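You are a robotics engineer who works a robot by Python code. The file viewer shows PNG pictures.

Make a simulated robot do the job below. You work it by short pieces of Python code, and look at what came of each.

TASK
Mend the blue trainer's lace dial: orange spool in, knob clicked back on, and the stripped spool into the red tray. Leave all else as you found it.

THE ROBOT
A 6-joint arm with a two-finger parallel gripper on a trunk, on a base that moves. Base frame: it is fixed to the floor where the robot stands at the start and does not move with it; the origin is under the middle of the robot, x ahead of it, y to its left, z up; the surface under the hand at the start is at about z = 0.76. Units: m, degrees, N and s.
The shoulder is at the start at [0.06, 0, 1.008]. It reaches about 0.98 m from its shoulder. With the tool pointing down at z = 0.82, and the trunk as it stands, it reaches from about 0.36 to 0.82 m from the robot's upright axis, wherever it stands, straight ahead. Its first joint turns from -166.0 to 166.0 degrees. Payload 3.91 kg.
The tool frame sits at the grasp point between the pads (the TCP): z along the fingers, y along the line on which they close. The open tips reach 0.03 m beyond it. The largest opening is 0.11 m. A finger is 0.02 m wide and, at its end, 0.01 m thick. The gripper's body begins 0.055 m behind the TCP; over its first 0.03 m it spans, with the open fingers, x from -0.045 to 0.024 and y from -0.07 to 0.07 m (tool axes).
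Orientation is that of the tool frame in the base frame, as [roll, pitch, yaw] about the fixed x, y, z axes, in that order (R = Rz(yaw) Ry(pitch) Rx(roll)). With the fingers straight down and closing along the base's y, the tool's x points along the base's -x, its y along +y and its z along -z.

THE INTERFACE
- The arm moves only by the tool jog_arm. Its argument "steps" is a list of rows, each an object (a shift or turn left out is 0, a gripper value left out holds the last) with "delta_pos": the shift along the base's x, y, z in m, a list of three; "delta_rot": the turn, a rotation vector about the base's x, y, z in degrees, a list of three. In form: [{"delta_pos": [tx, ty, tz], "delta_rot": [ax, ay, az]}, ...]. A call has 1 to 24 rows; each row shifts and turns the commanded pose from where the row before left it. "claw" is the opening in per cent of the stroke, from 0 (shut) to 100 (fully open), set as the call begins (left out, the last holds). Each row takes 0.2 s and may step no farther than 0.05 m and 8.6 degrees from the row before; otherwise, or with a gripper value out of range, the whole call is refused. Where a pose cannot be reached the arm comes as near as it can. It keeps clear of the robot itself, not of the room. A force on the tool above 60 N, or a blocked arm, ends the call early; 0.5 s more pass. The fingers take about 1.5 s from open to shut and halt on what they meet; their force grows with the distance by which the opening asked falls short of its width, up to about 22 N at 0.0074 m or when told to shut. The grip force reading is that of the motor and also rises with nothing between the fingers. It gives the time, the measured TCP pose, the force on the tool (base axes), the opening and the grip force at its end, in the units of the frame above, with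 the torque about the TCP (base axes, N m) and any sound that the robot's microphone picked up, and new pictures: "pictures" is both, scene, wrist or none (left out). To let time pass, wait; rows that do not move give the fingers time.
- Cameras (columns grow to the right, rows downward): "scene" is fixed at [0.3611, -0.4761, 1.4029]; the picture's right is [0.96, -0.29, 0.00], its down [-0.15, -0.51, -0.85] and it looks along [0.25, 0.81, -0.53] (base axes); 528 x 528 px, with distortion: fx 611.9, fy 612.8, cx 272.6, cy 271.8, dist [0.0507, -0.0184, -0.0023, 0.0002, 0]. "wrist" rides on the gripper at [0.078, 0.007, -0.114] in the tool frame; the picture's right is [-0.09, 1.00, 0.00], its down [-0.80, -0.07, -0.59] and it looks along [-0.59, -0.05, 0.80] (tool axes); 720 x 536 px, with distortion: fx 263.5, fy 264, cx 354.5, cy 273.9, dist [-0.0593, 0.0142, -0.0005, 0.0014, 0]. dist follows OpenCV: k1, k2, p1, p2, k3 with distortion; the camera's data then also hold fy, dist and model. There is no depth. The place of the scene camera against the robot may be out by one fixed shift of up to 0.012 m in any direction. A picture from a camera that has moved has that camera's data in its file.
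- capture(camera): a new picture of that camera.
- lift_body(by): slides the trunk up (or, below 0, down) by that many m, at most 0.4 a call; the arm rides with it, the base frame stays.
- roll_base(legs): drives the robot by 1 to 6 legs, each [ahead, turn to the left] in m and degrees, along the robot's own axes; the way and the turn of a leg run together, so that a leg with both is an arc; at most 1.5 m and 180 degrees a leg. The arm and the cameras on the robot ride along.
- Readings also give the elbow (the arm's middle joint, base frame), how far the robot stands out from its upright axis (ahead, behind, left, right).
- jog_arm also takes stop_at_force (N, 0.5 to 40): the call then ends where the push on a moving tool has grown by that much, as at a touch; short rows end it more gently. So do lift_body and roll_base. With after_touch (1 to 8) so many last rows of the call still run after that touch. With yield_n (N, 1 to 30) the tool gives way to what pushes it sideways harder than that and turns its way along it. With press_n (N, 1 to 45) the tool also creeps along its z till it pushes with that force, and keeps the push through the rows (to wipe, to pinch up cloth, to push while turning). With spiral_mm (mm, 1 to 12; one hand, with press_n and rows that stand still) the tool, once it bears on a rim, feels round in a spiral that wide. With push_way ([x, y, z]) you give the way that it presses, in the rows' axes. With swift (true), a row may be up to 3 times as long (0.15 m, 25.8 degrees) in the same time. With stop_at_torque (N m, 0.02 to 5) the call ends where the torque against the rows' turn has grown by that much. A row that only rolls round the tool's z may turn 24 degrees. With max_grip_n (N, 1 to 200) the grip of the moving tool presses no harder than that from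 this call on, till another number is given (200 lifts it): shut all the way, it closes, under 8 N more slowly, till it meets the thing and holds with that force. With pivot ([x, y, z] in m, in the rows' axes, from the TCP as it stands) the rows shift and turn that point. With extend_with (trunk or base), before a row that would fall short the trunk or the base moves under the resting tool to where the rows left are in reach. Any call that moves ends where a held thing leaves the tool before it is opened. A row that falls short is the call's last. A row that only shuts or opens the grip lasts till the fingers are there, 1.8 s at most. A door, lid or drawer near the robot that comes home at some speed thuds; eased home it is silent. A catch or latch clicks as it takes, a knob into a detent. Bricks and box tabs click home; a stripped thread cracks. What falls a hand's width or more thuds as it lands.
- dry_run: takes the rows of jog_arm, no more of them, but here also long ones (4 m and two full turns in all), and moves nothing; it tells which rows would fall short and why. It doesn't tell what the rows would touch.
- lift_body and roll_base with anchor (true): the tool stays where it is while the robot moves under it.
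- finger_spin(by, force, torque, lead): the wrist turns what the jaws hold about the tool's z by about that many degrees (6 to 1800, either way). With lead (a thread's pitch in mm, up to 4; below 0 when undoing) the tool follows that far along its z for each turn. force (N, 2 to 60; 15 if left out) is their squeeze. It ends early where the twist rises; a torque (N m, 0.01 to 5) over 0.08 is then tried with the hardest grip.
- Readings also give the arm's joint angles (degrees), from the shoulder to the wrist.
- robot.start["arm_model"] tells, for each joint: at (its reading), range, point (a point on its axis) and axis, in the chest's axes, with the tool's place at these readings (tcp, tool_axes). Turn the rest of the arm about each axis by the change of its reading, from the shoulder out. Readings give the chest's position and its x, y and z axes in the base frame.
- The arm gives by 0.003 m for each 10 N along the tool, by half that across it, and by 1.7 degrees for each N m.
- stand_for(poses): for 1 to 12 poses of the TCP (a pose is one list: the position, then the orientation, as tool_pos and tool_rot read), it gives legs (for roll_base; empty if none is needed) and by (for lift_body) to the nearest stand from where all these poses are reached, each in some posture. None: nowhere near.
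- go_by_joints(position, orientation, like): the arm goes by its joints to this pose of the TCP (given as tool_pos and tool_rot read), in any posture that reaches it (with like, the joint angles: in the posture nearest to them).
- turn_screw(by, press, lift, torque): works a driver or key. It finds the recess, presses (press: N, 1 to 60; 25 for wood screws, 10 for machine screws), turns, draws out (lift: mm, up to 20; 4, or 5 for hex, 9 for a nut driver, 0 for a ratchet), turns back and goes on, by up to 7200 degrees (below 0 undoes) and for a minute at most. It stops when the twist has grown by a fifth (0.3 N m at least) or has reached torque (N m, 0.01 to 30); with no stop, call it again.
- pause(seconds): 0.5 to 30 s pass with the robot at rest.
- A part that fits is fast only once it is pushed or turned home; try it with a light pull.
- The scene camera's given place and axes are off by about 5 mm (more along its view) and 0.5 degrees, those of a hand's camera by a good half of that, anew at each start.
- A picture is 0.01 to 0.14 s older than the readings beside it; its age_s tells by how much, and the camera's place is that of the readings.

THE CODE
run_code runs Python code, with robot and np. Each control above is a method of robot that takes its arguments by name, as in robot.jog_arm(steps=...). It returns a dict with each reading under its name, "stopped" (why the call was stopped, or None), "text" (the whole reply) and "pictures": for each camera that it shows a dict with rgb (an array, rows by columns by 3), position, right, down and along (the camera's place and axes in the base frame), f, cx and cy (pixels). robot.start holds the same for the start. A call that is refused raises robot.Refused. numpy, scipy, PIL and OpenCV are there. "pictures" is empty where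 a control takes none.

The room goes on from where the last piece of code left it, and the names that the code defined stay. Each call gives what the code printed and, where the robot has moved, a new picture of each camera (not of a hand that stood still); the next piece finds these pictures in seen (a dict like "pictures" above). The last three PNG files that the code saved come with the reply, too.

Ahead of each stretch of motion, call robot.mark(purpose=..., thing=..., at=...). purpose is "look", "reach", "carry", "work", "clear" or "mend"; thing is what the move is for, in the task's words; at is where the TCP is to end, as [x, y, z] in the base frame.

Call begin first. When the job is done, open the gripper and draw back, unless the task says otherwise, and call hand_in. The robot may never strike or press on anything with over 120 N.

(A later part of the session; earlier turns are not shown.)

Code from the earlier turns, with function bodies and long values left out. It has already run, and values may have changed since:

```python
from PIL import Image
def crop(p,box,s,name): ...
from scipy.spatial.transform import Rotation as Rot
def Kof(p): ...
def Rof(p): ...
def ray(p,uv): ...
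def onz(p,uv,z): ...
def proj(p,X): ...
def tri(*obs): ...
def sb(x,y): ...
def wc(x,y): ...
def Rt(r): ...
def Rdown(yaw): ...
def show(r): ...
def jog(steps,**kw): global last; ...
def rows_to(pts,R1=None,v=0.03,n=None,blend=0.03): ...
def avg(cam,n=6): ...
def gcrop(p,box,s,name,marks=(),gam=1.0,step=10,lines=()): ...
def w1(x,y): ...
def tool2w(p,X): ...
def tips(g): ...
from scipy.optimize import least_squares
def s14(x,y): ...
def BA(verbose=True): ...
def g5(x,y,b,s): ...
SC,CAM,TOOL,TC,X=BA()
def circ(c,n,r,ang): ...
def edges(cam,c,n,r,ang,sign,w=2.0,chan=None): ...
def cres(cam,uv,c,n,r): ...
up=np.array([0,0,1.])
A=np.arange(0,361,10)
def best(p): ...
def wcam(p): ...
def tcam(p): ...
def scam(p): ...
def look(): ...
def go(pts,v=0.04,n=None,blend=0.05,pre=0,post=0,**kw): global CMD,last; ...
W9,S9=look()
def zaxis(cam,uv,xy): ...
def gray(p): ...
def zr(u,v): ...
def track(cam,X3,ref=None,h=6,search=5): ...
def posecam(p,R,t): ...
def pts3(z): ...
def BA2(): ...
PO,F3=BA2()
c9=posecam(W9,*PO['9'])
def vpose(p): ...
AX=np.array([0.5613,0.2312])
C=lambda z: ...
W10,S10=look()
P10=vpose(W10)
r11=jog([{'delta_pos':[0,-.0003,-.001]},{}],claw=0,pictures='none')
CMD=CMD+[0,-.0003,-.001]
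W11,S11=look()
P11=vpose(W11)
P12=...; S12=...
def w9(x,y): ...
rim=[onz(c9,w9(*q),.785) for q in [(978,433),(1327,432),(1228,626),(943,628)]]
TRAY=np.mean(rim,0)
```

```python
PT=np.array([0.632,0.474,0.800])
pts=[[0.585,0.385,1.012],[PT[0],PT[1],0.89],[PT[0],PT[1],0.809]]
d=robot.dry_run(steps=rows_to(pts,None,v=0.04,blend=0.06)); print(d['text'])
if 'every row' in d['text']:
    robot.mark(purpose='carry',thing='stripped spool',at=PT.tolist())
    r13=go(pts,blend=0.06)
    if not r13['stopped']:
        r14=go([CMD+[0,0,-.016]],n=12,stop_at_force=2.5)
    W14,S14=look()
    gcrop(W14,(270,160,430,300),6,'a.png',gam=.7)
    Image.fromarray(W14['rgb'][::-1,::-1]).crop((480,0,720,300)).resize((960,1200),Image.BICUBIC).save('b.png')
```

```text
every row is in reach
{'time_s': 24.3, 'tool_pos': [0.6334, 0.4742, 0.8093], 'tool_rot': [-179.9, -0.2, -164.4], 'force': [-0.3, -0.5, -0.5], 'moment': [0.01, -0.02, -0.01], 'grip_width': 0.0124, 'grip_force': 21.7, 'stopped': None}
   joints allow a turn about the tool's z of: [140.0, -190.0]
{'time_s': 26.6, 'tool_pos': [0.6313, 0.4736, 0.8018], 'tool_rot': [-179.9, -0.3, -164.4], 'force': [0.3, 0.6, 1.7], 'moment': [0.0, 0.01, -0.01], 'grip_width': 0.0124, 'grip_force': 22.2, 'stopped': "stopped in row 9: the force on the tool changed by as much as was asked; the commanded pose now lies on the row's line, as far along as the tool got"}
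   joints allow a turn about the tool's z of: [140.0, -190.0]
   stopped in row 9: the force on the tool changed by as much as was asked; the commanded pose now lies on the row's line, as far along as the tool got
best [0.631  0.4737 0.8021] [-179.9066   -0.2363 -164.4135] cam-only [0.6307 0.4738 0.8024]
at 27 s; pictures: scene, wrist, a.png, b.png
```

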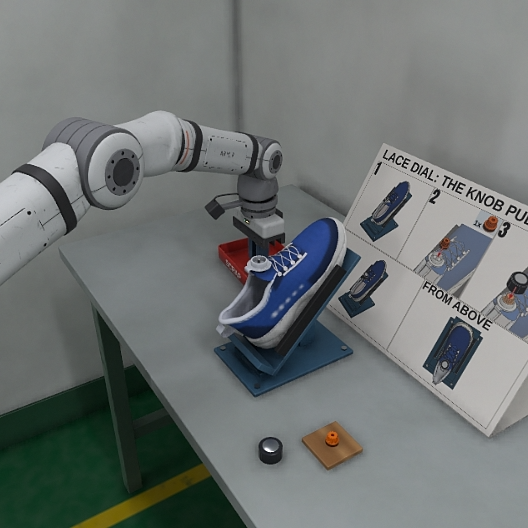

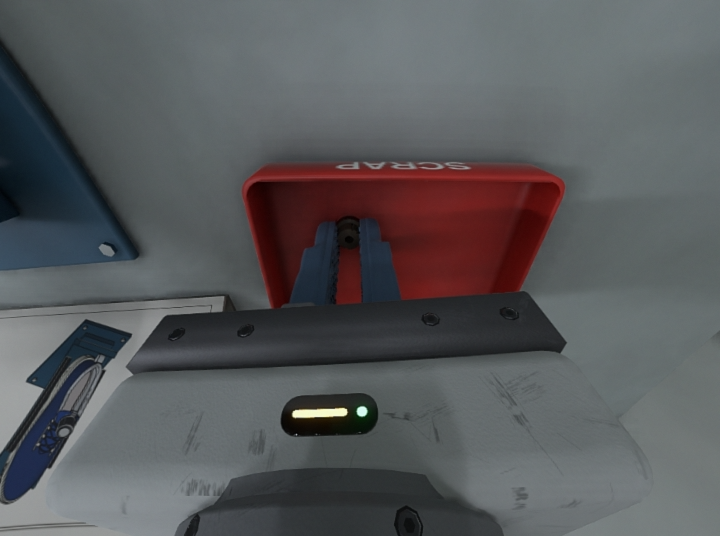

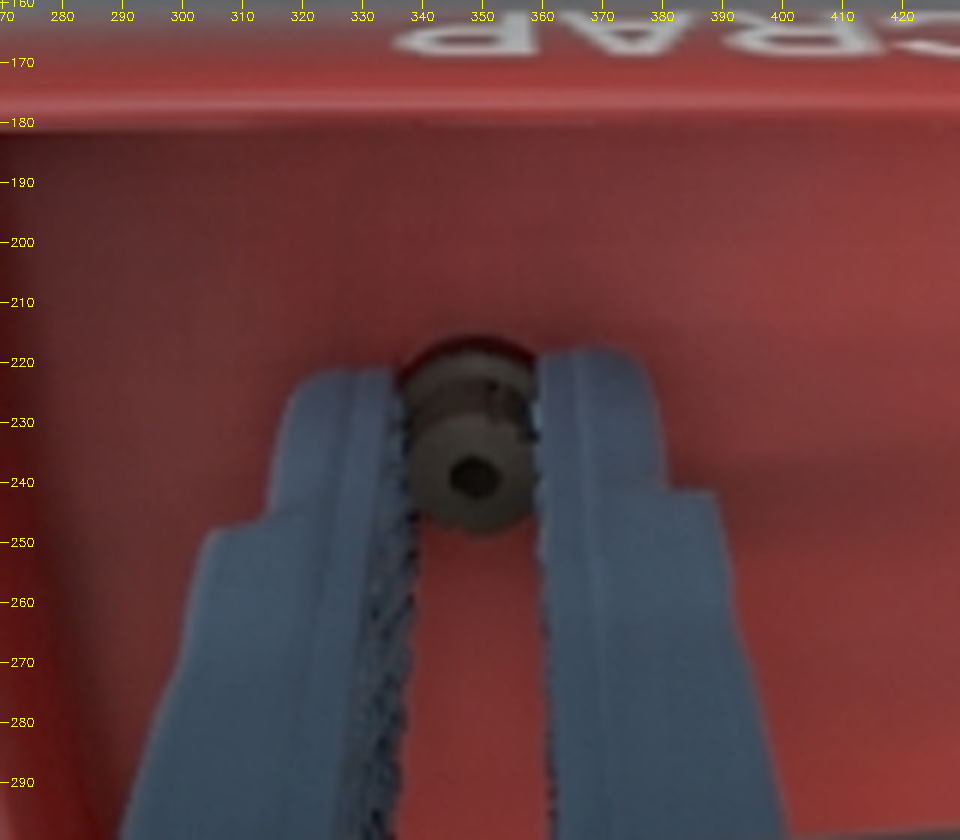

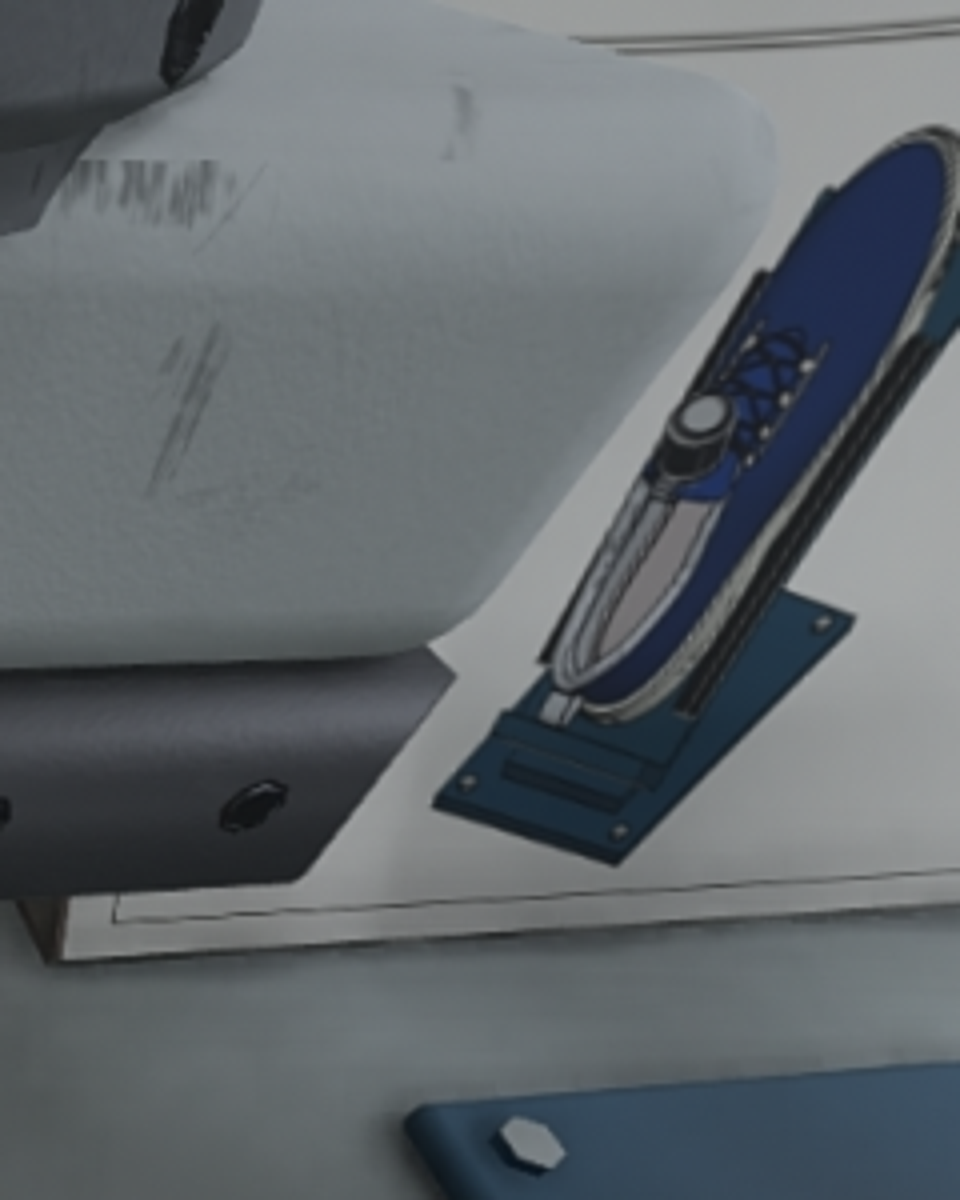

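```python
robot.mark(purpose='clear',thing='stripped spool',at=CMD.tolist())
r15=jog([{}],claw=24,pictures='none')
robot.mark(purpose='reach',thing='orange spool',at=[0.6042,0.0367,0.806])
pts=[[CMD[0],CMD[1],0.89],[0.56,0.36,1.018],[0.585,0.09,1.018],[0.6042,0.0367,0.93],[0.6042,0.0367,0.823]]
d=robot.dry_run(steps=rows_to(pts,None,v=0.04,blend=0.06)); print(d['text'])
if 'every row' in d['text']:
    r16=go(pts,blend=0.06)
    W16,S16=look()
    gcrop(W16,(295,165,405,275),9,'a.png',gam=.8,marks=proj(TC,[[0,0,.041]]))
    gcrop(S16,(298,395,368,474),12,'b.png',gam=.8)
```

```text
{'time_s': 27.4, 'tool_pos': [0.6308, 0.4752, 0.801], 'tool_rot': [-179.9, -0.3, -164.4], 'force': [-0.3, 0.0, -0.5], 'moment': [0.0, 0.0, -0.01], 'grip_width': 0.0267, 'grip_force': 0.0, 'stopped': None}
   mean force: [0.15, 0.15, 0.22]
   joints allow a turn about the tool's z of: [140.0, -190.0]
every row is in reach
{'time_s': 32.5, 'tool_pos': [0.6051, 0.0352, 0.8201], 'tool_rot': [-180.0, -0.2, -164.3], 'force': [1.3, 0.6, 0.0], 'moment': [0.02, 0.03, -0.01], 'grip_width': 0.0267, 'grip_force': 0.0, 'stopped': None}
   joints allow a turn about the tool's z of: [180.0, -160.0]
best [0.6047 0.0352 0.8208] [-179.9086   -0.1684 -164.3134] cam-only [0.6043 0.0353 0.8216]
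at 33 s; pictures: scene, wrist, a.png, b.png
```

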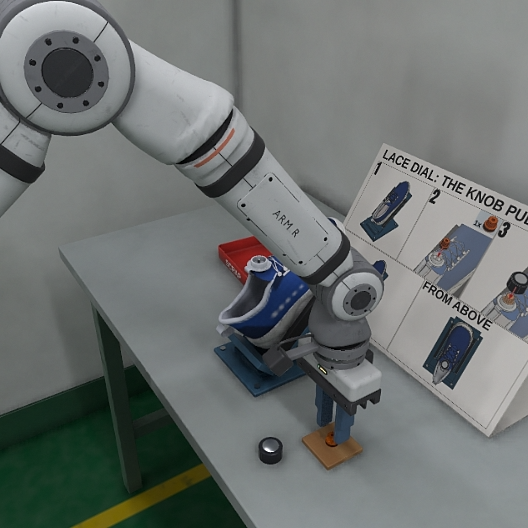

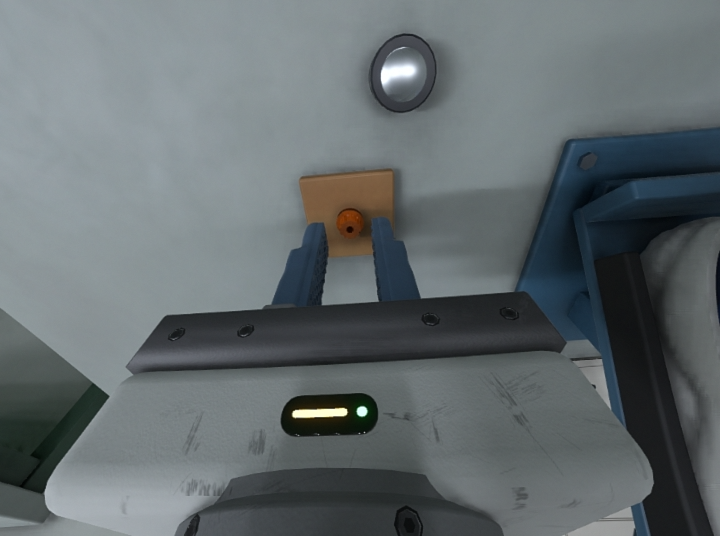

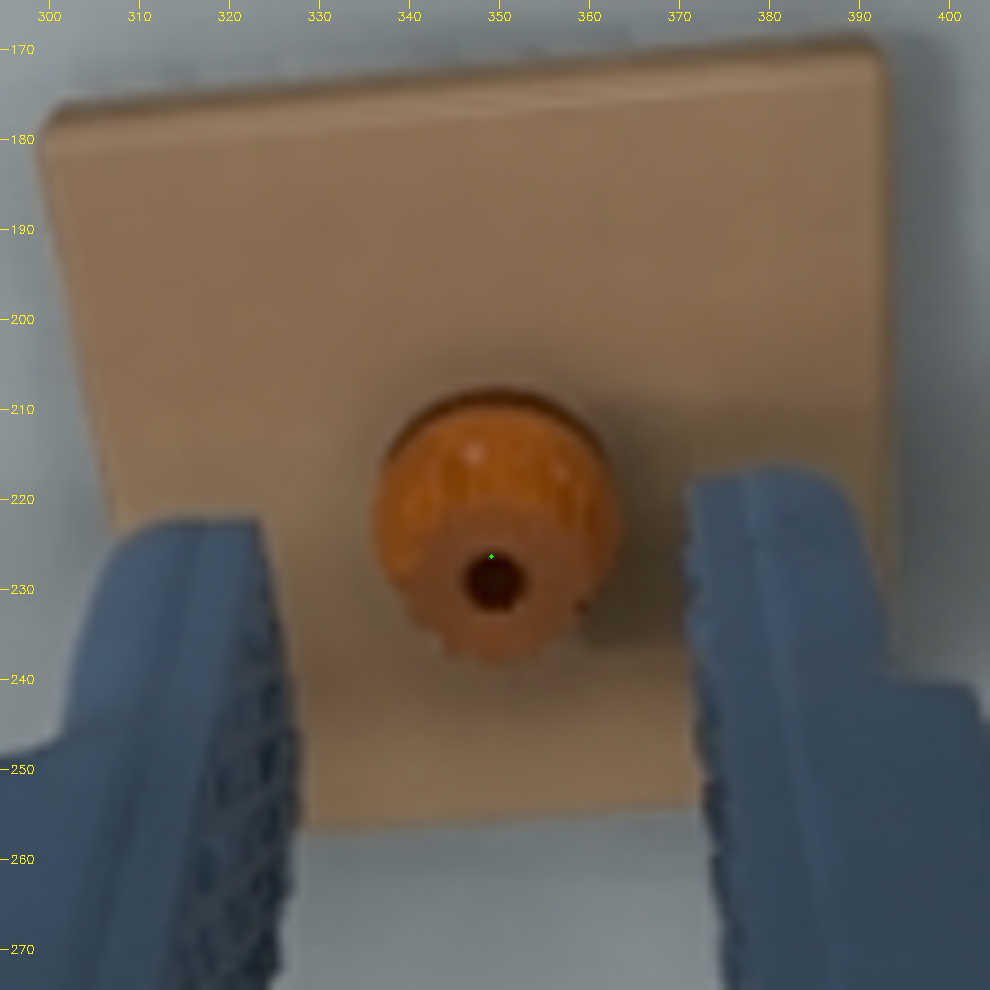

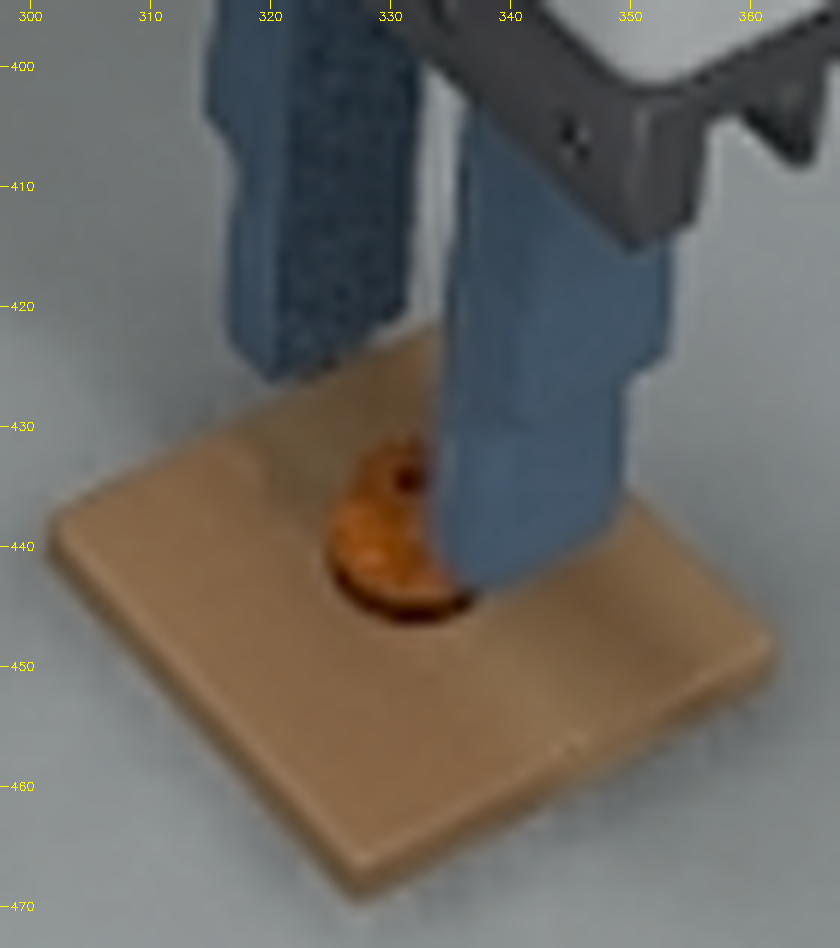

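```python
c16=wcam(W16); R16,t16=best(W16)
tp=np.array([[.0097,.0144,.03],[-.0097,.0144,.03]])
print('far tip predicted',proj(SC,R16.apply(tp)+t16),'seen (320,426.6) (331.8,421)')
for obs in [((c16,(349.5,229.2)),(SC,(332.0,434.5))),((c16,(349.5,229.2)),(CAM['2'],g5(198,390,(150,90),5)),(c9,w9(119,272)))]:
    Xs,e=tri(*obs); print(Xs,e,'tool',R16.inv().apply(Xs-t16))
print('board',tri((c16,(299,179)),(CAM['2'],g5(70,266,(150,90),5)),(SC,(327.3,467))),tri((c16,(392.5,171.5)),(CAM['2'],g5(294,234,(150,90),5)),(SC,(301.4,438))))
print('knob',tri((c16,(403.5,74)),(SC,(270.2,444.7))))
print('old spool in hand',onz(TC,(348.6,239.2),.0234))
for z in(.038,.039,.040,.041): print(z,onz(TC,(349.5,229.2),z))
```

```text
far tip predicted [[320.6889 427.3627]
 [332.2255 421.4949]] seen (320,426.6) (331.8,421)
[0.6036 0.0353 0.7851] [0.0002, 0.0002] tool [0.0009 0.0004 0.0357]
[0.605  0.0357 0.7819] [0.0004, 0.0003, 0.0002] tool [-0.0005  0.0004  0.0389]
board (array([0.584 , 0.0004, 0.7677]), [0.0008, 0.0006, 0.0004]) (array([0.5687, 0.0568, 0.7666]), [0.0011, 0.0008, 0.0006])
knob (array([0.521 , 0.0464, 0.7812]), [0.0001, 0.0001])
old spool in hand [ 0.0005 -0.      0.0234]
0.038 [-0.0005  0.0002  0.038 ]
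0.039 [-0.001   0.0002  0.039 ]
0.04 [-0.0015  0.0001  0.04  ]
0.041 [-0.002   0.0001  0.041 ]
at 33 s; pictures: none, as the robot has not moved
```

```python
robot.mark(purpose='reach',thing='orange spool',at=[0.6048,0.0357,0.806])
r17=go([CMD+[.0004,-.0002,-.0148]],n=4,stop_at_force=4)
W17,S17=look()
gcrop(W17,(310,190,390,270),12,'a.png',gam=.7,marks=proj(TC,[[0,0,.0234]]))
R17,t17=best(W17); print(proj(SC,R17.apply(tp)+t17))
gcrop(S17,(305,410,360,465),17,'b.png',gam=.7)
```

```text
{'time_s': 33.7, 'tool_pos': [0.605, 0.0364, 0.8076], 'tool_rot': [-180.0, -0.2, -164.3], 'force': [-0.4, 0.3, -0.2], 'moment': [-0.01, 0.01, -0.01], 'grip_width': 0.0267, 'grip_force': 0.0, 'stopped': None}
   joints allow a turn about the tool's z of: [180.0, -160.0]
best [0.6047 0.036  0.8073] [-179.9762   -0.1715 -164.3614] cam-only [0.6044 0.0355 0.8071]
[[320.0795 434.096 ]
 [331.5234 428.2163]]
at 34 s; pictures: scene, wrist, a.png, b.png
```

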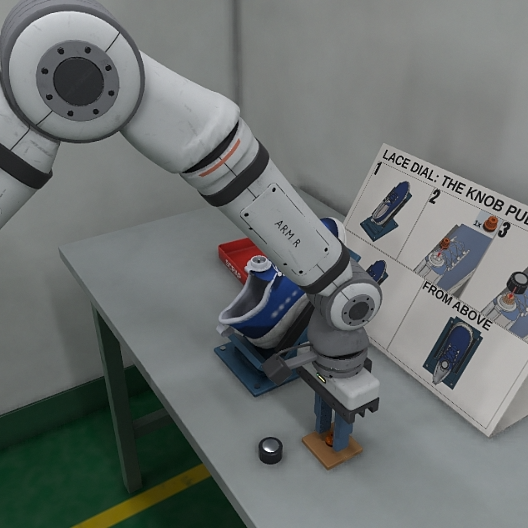

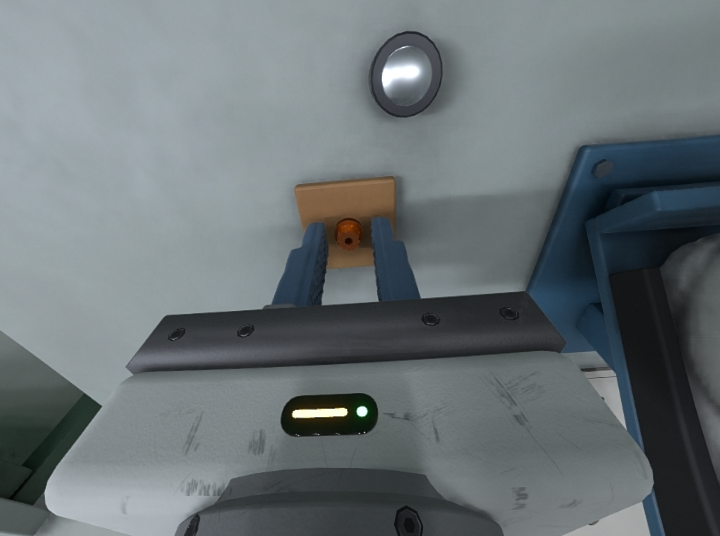

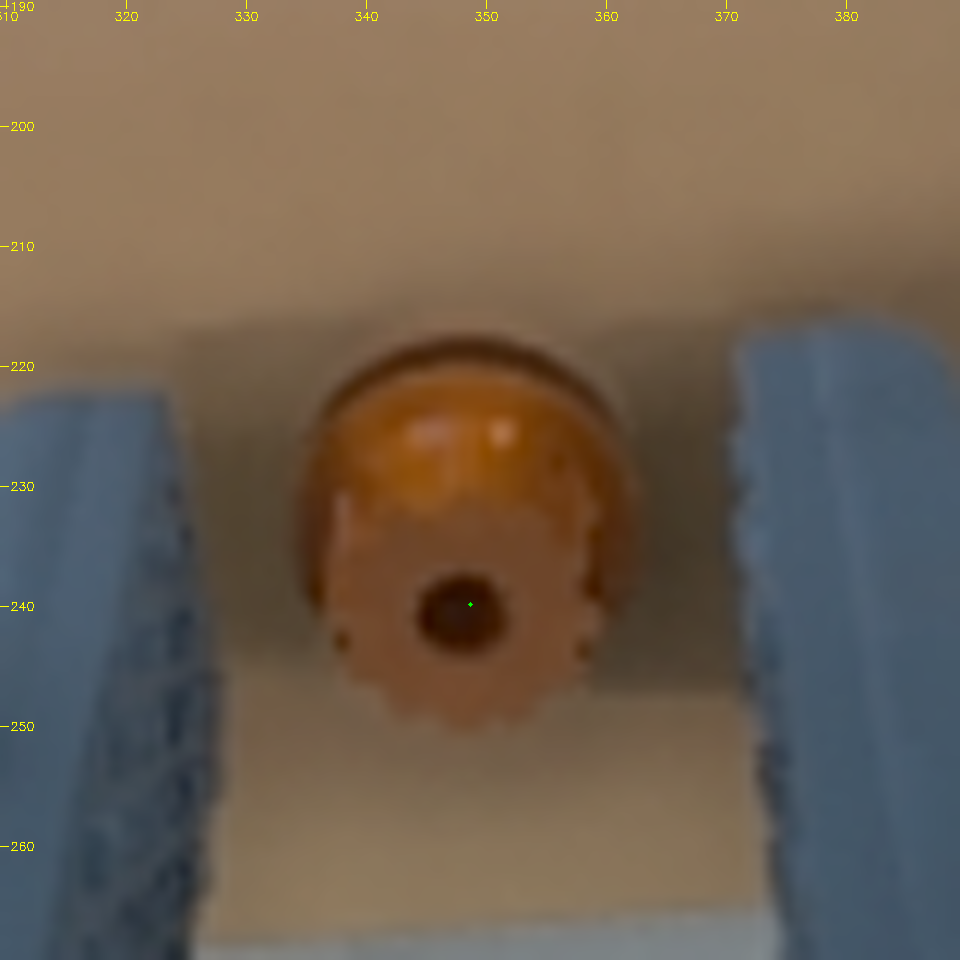

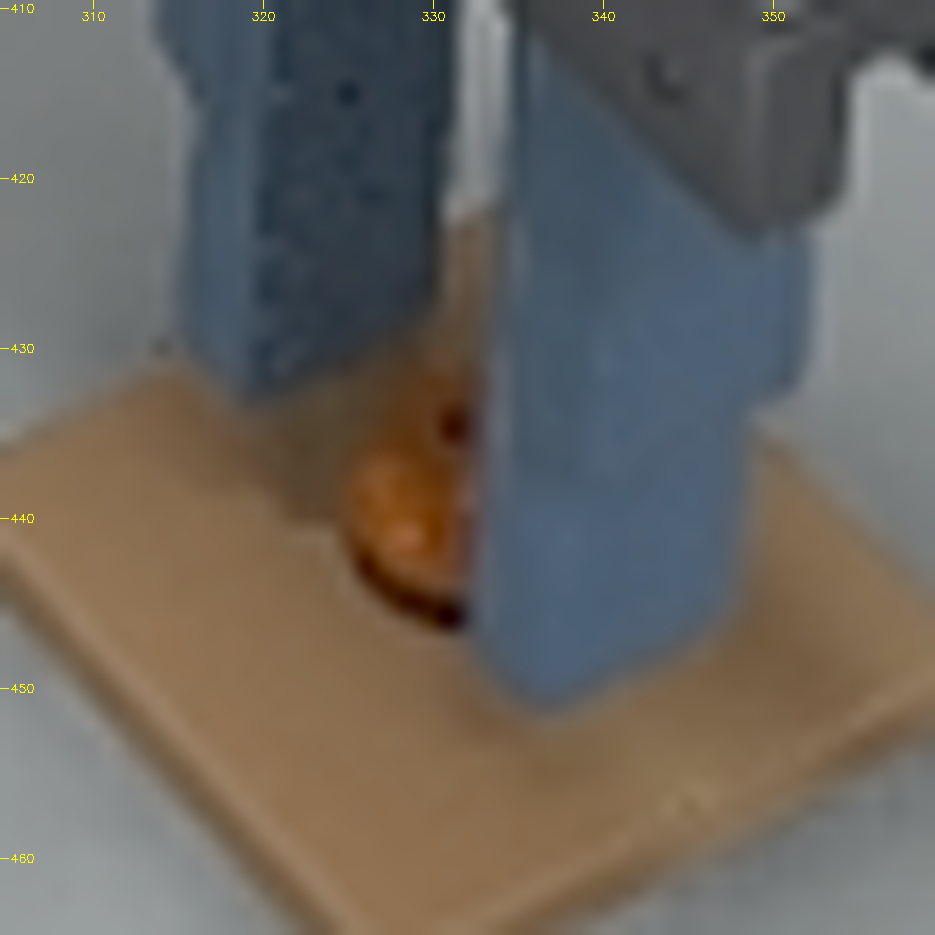

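```python
c17=wcam(W17)
Xs,e=tri((c17,(348.0,240.8)),(SC,(332.0+.7,434.5+.65))); print(Xs,e,R17.inv().apply(Xs-t17))
# same fingertip check where the pose is known well
for S_,P_,g in((S10,P10,.024),(S9,PO['9'],.043)):
    print(proj(SC,P_[0].apply([[.0097,g/2+.001,.03],[-.0097,g/2+.001,.03]])+P_[1]))
def fing(R,t,g):
    L=[]
    for y in (g/2+.001,-g/2-.009):
        L.append(proj(SC,R.apply([[.0097,y,.015],[.0097,y,.03],[-.0097,y,.03],[-.0097,y,.015]])+t))
    return L
gcrop(S10,(235,230,285,280),16,'a.png',gam=.7,lines=fing(*P10,.024))
gcrop(S17,(305,410,360,465),16,'b.png',gam=.7,lines=fing(R17,t17,.0267))
```

```text
[0.605  0.0356 0.7835] [0.0005, 0.0005] [-0.0003 -0.0005  0.0238]
[[247.7991 255.5471]
 [259.285  251.8413]]
[[243.8574 245.0205]
 [255.4093 241.4276]]
at 34 s; pictures: a.png, b.png
```

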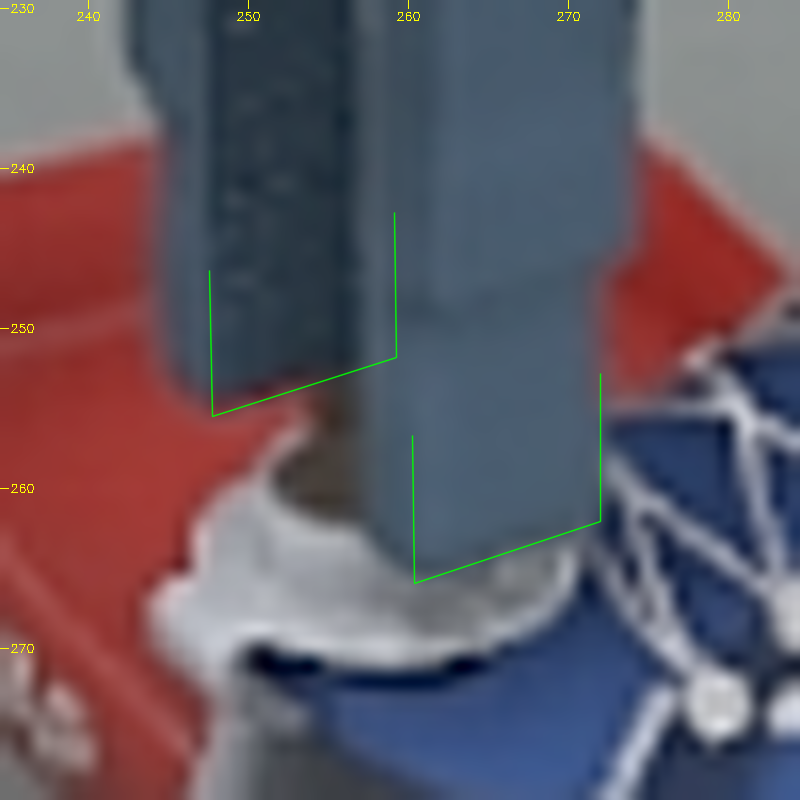

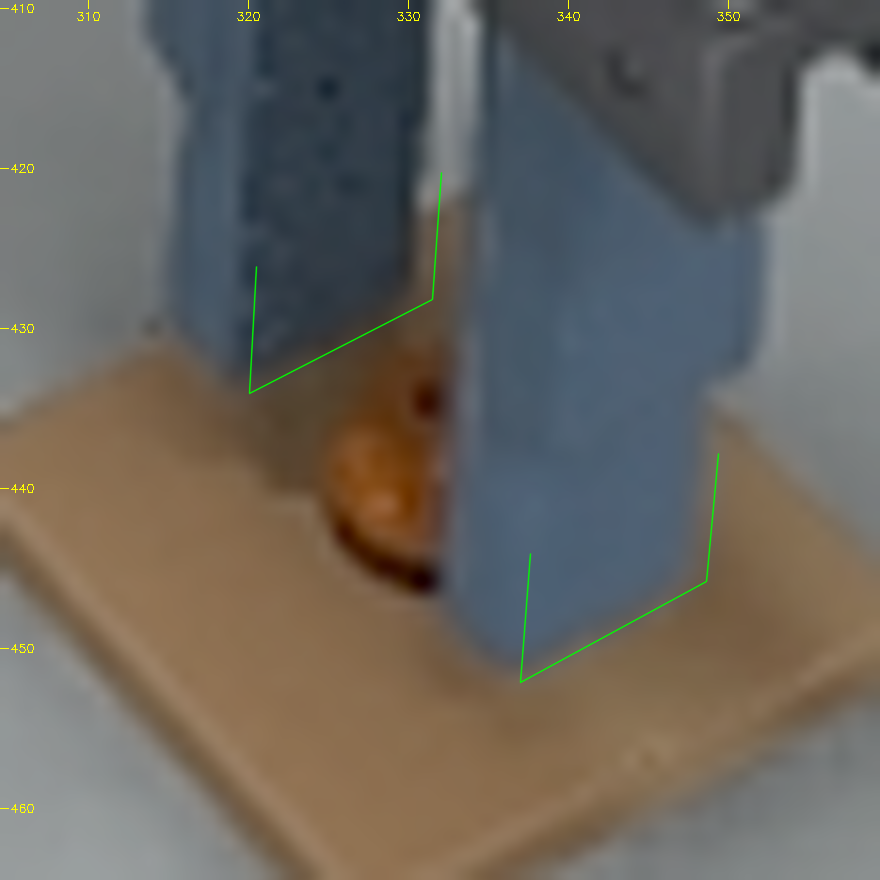

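```python
r18=jog([{}],claw=0,pictures='none')
W18,S18=look()
gcrop(W18,(310,190,390,270),12,'a.png',gam=.7,marks=proj(TC,[[0,0,.0234]]))
if .010<r18['grip_width']<.0155 and r18['grip_force']>15:
    robot.mark(purpose='carry',thing='orange spool',at=[0.5613,0.2312,0.983])
    r19=go([[CMD[0],CMD[1],0.93],[0.59,0.085,1.018],[0.5615,0.2314,1.018],[0.5615,0.2314,0.996]],blend=0.06,post=1)
    W19,S19=look(); P19=vpose(W19)
    gcrop(W19,(310,180,390,270),12,'b.png',gam=.7,marks=proj(TC,[[0,0,.0234]]))
    gcrop(S19,(235,228,285,280),18,'c.png',gam=.7)
```

```text
{'time_s': 34.4, 'tool_pos': [0.6039, 0.0364, 0.8079], 'tool_rot': [-180.0, -0.2, -164.3], 'force': [-0.2, -1.0, 2.1], 'moment': [-0.01, -0.02, -0.01], 'grip_width': 0.0126, 'grip_force': 21.7, 'stopped': None}
   mean force: [0.01, 0.06, 0.81]
   joints allow a turn about the tool's z of: [180.0, -160.0]
best [0.6036 0.0361 0.8076] [-179.9462   -0.0932 -164.2613] cam-only [0.6033 0.0358 0.8074]
{'time_s': 37.5, 'tool_pos': [0.5598, 0.2293, 0.9953], 'tool_rot': [-180.0, -0.2, -164.3], 'force': [-0.6, -0.5, -0.2], 'moment': [0.0, 0.03, 0.0], 'grip_width': 0.0126, 'grip_force': 21.5, 'stopped': None}
   joints allow a turn about the tool's z of: [160.0, -180.0]
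best [0.5599 0.2288 0.9955] [-179.9946   -0.1866 -164.3031] cam-only [0.5599 0.2284 0.9957]
vpose [0.5596 0.2295 0.9962] [ 179.9616   -0.1755 -164.3499] n 32 res 0.06413317712859623 CMD [0.5615 0.2314 0.996 ]
at 38 s; pictures: scene, wrist, a.png, b.png, c.png
```

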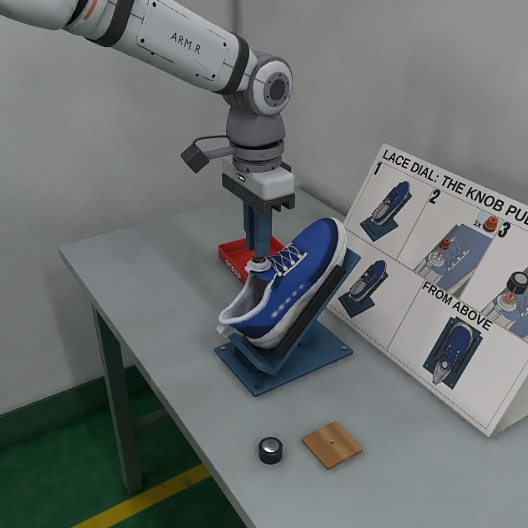

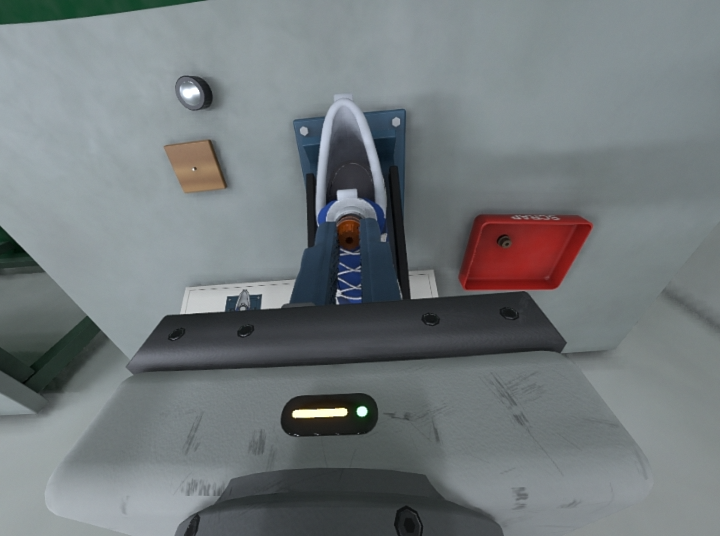

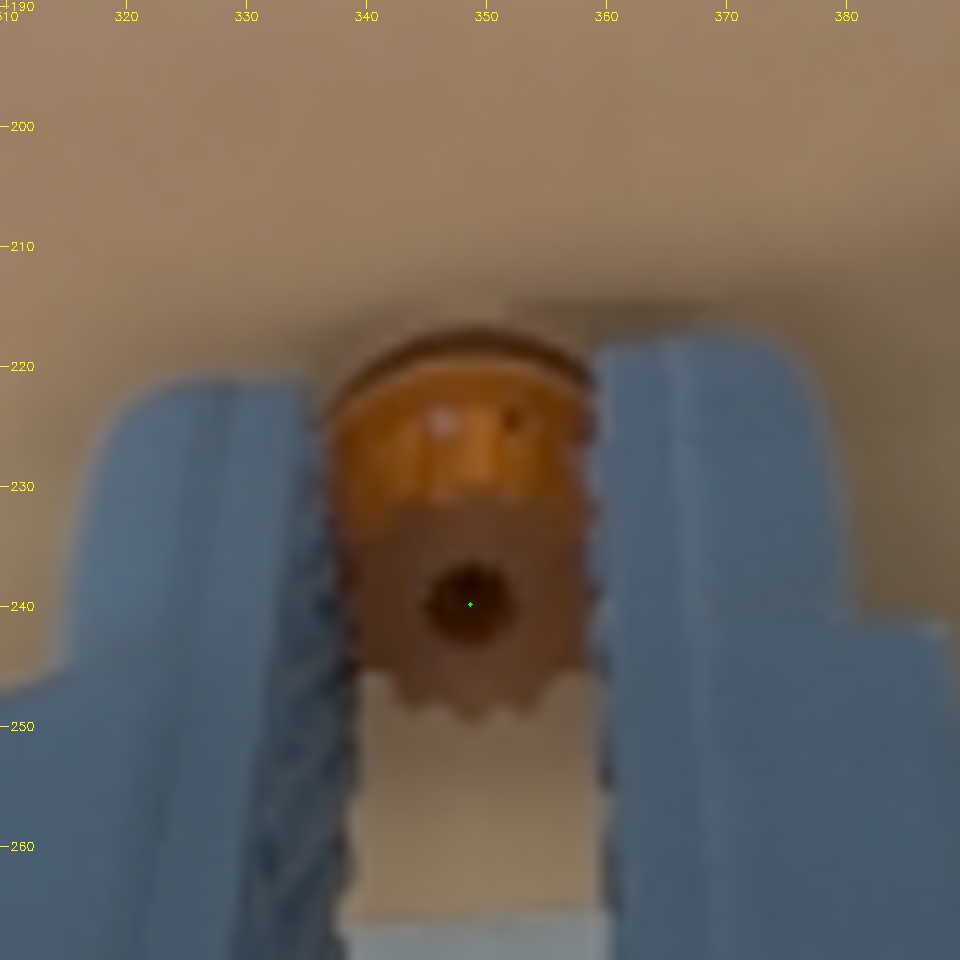

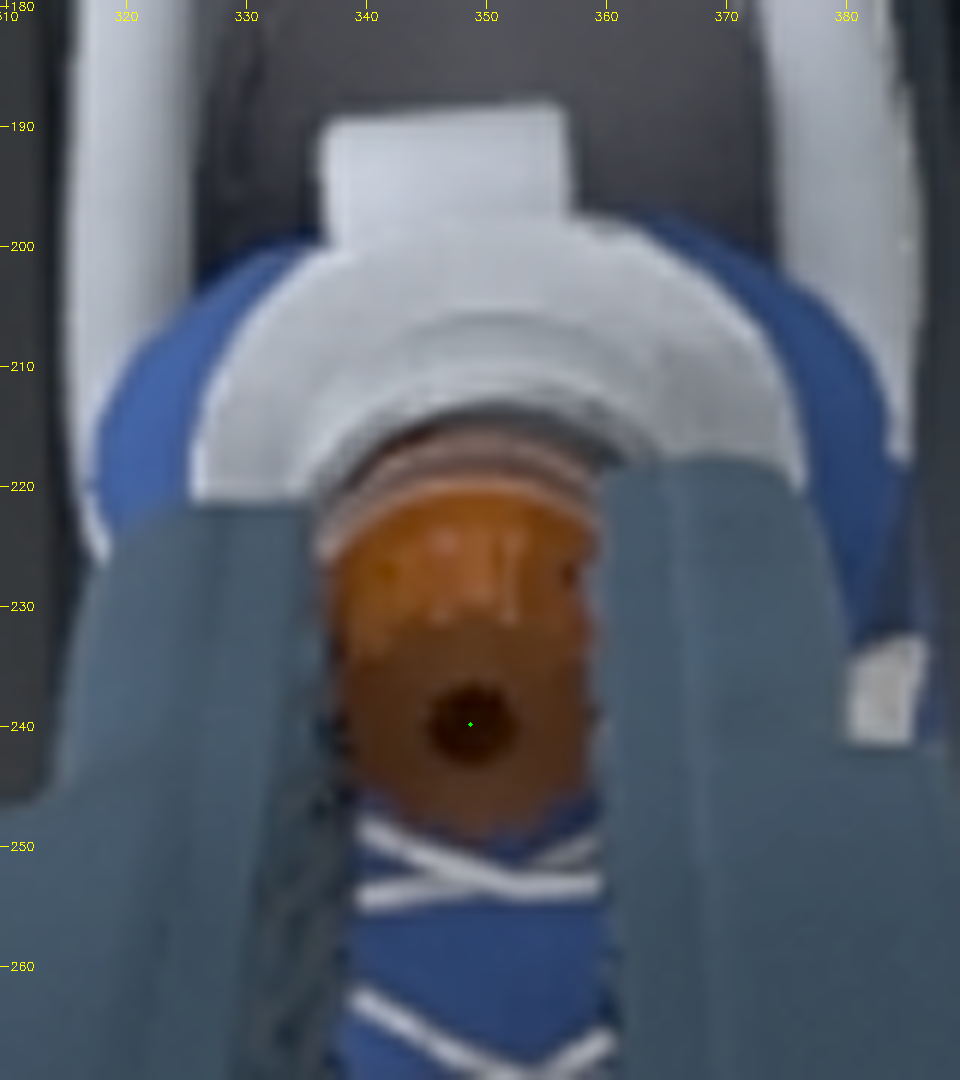

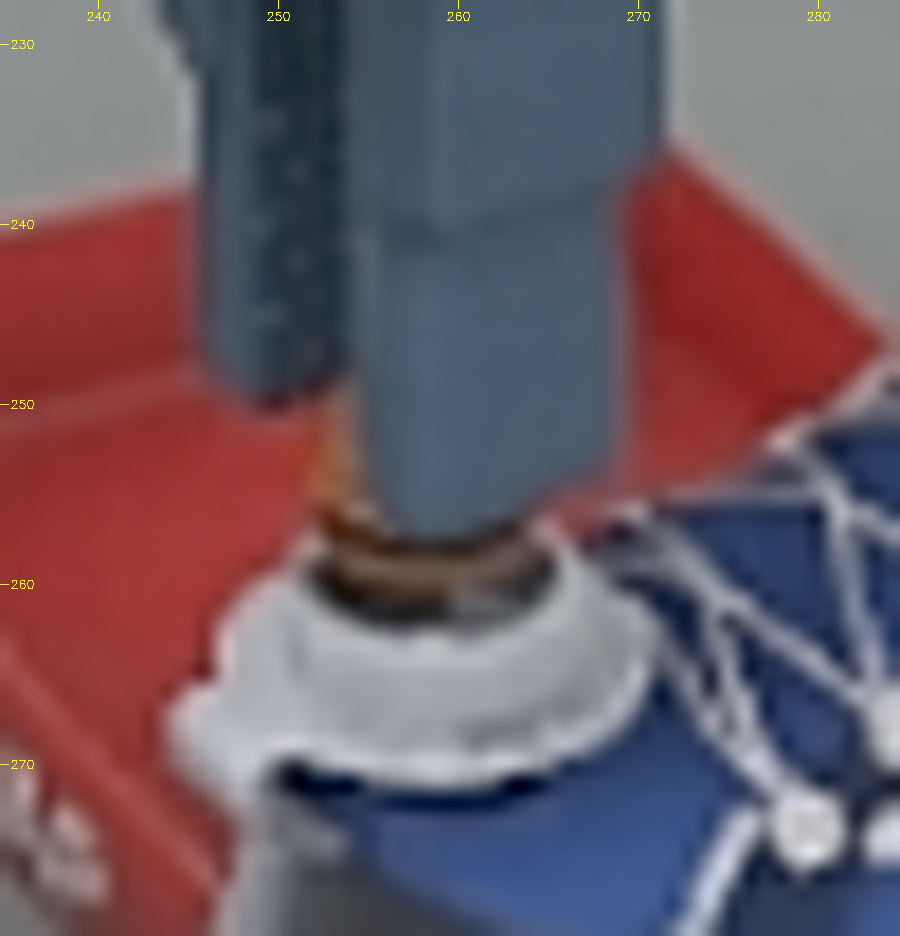

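```python
r20=go([CMD+[.0015,.0013,-.004]],n=3,post=1,stop_at_force=3)
W20,S20=look(); P20=vpose(W20)
gcrop(W20,(310,180,390,270),12,'b.png',gam=.7,marks=proj(TC,[[0,0,.0234]]))
gcrop(S20,(235,228,285,280),18,'c.png',gam=.7)
```

```text
{'time_s': 38.8, 'tool_pos': [0.5624, 0.231, 0.9935], 'tool_rot': [-180.0, -0.2, -164.3], 'force': [0.1, -0.3, 0.3], 'moment': [0.0, 0.06, 0.01], 'grip_width': 0.0126, 'grip_force': 22.2, 'stopped': "stopped in row 4: the force on the tool changed by as much as was asked; the commanded pose now lies on the row's line, as far along as the tool got"}
   joints allow a turn about the tool's z of: [160.0, -180.0]
   stopped in row 4: the force on the tool changed by as much as was asked; the commanded pose now lies on the row's line, as far along as the tool got
best [0.5622 0.2307 0.993 ] [ 179.9897   -0.199  -164.3114] cam-only [0.562  0.2304 0.9924]
vpose [0.5614 0.2311 0.9926] [ 179.9624   -0.251  -164.3213] n 29 res 0.05596440837047112 CMD [0.5623 0.2321 0.9938]
at 39 s; pictures: scene, wrist, b.png, c.png
```

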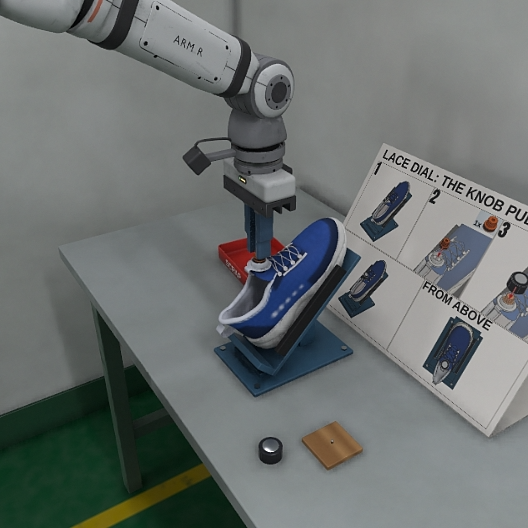

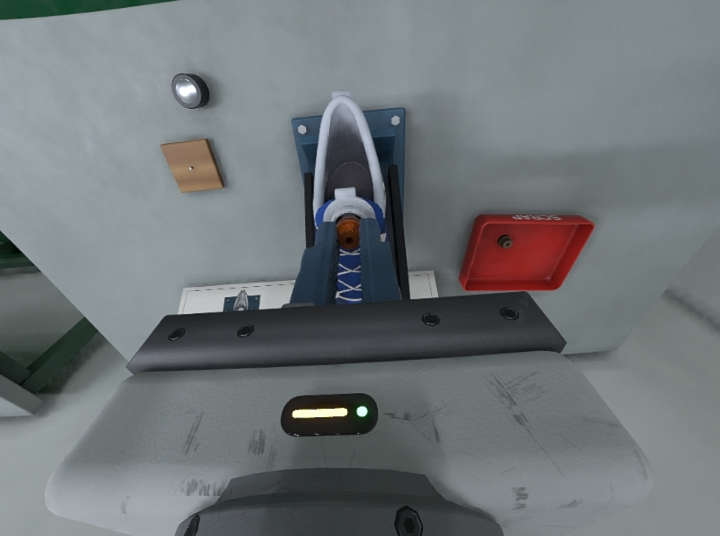

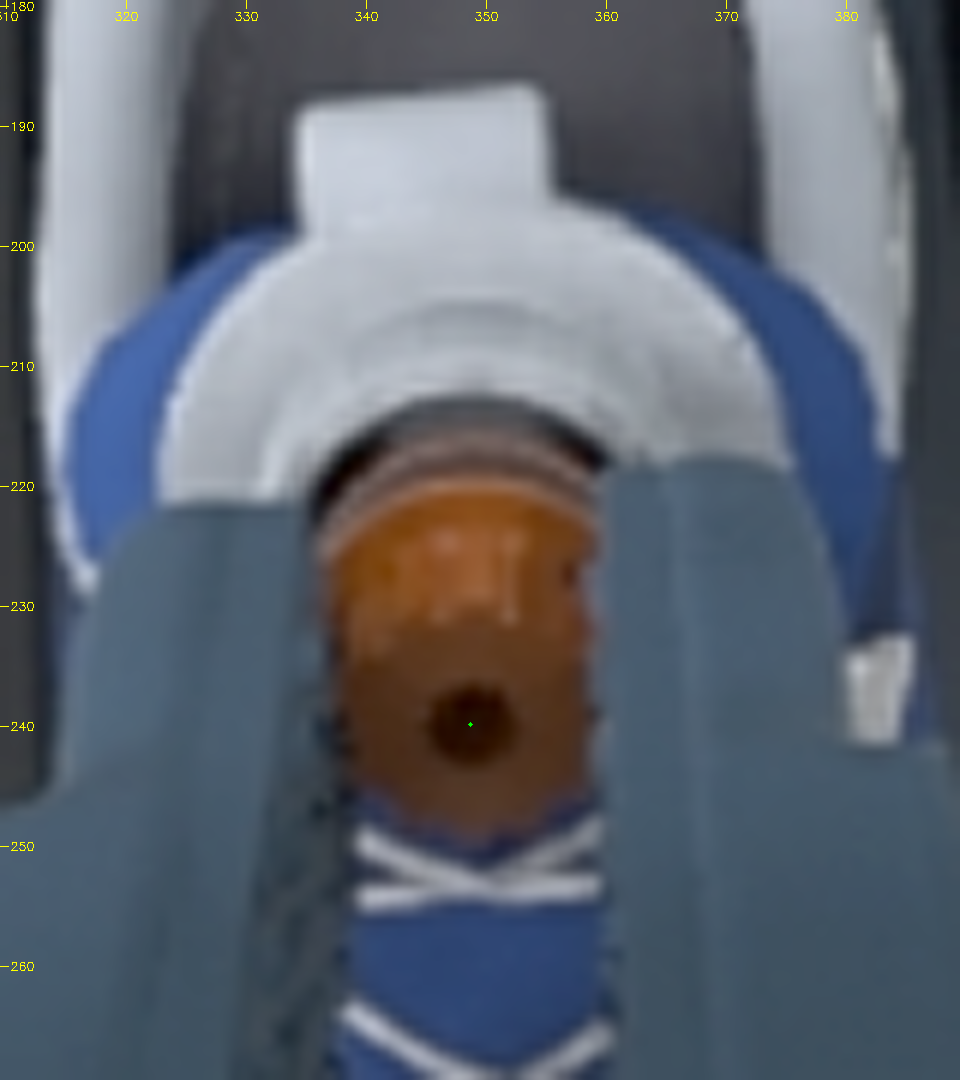

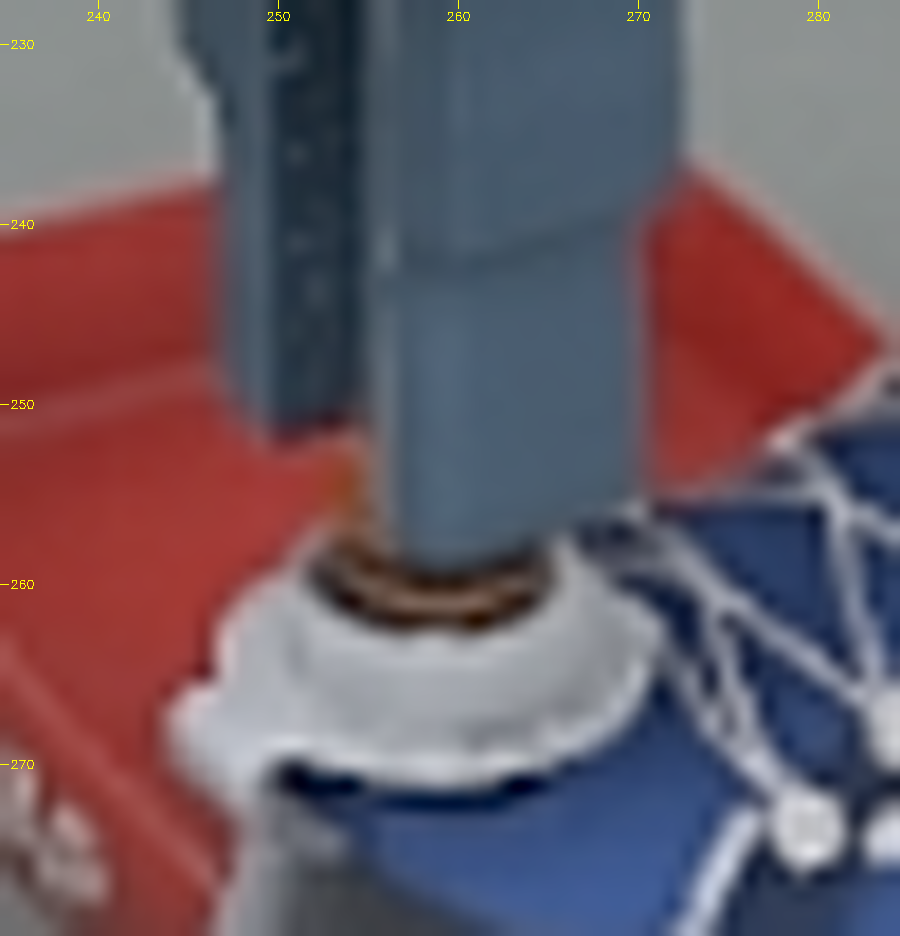

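```python
CMD=np.array([0.563,0.2327,0.992])
robot.mark(purpose='work',thing='orange spool',at=[0.5614,0.2312,0.9825])
r21=go([CMD+[0,0,-.013]],n=10,stop_at_force=4.5)
W21,S21=look(); P21=vpose(W21)
gcrop(W21,(310,190,390,270),12,'b.png',gam=.7,marks=proj(TC,[[0,0,.0234]]))
gcrop(S21,(235,228,285,280),18,'c.png',gam=.7)
```

```text
{'time_s': 40.6, 'tool_pos': [0.5615, 0.2314, 0.986], 'tool_rot': [-179.9, -0.5, -164.3], 'force': [-3.3, -1.8, -1.3], 'moment': [-0.04, 0.1, 0.0], 'grip_width': 0.0126, 'grip_force': 21.5, 'stopped': "stopped in row 6: the force on the tool changed by as much as was asked; the commanded pose now lies on the row's line, as far along as the tool got"}
   joints allow a turn about the tool's z of: [160.0, -180.0]
   stopped in row 6: the force on the tool changed by as much as was asked; the commanded pose now lies on the row's line, as far along as the tool got
best [0.5607 0.2314 0.9865] [-179.887    -0.4292 -164.2795] cam-only [0.5599 0.2314 0.9869]
vpose [0.561  0.2311 0.9853] [-179.9506   -0.5193 -164.3211] n 30 res 0.04584943918143125 CMD [0.563  0.2327 0.986 ]
at 41 s; pictures: scene, wrist, b.png, c.png
```

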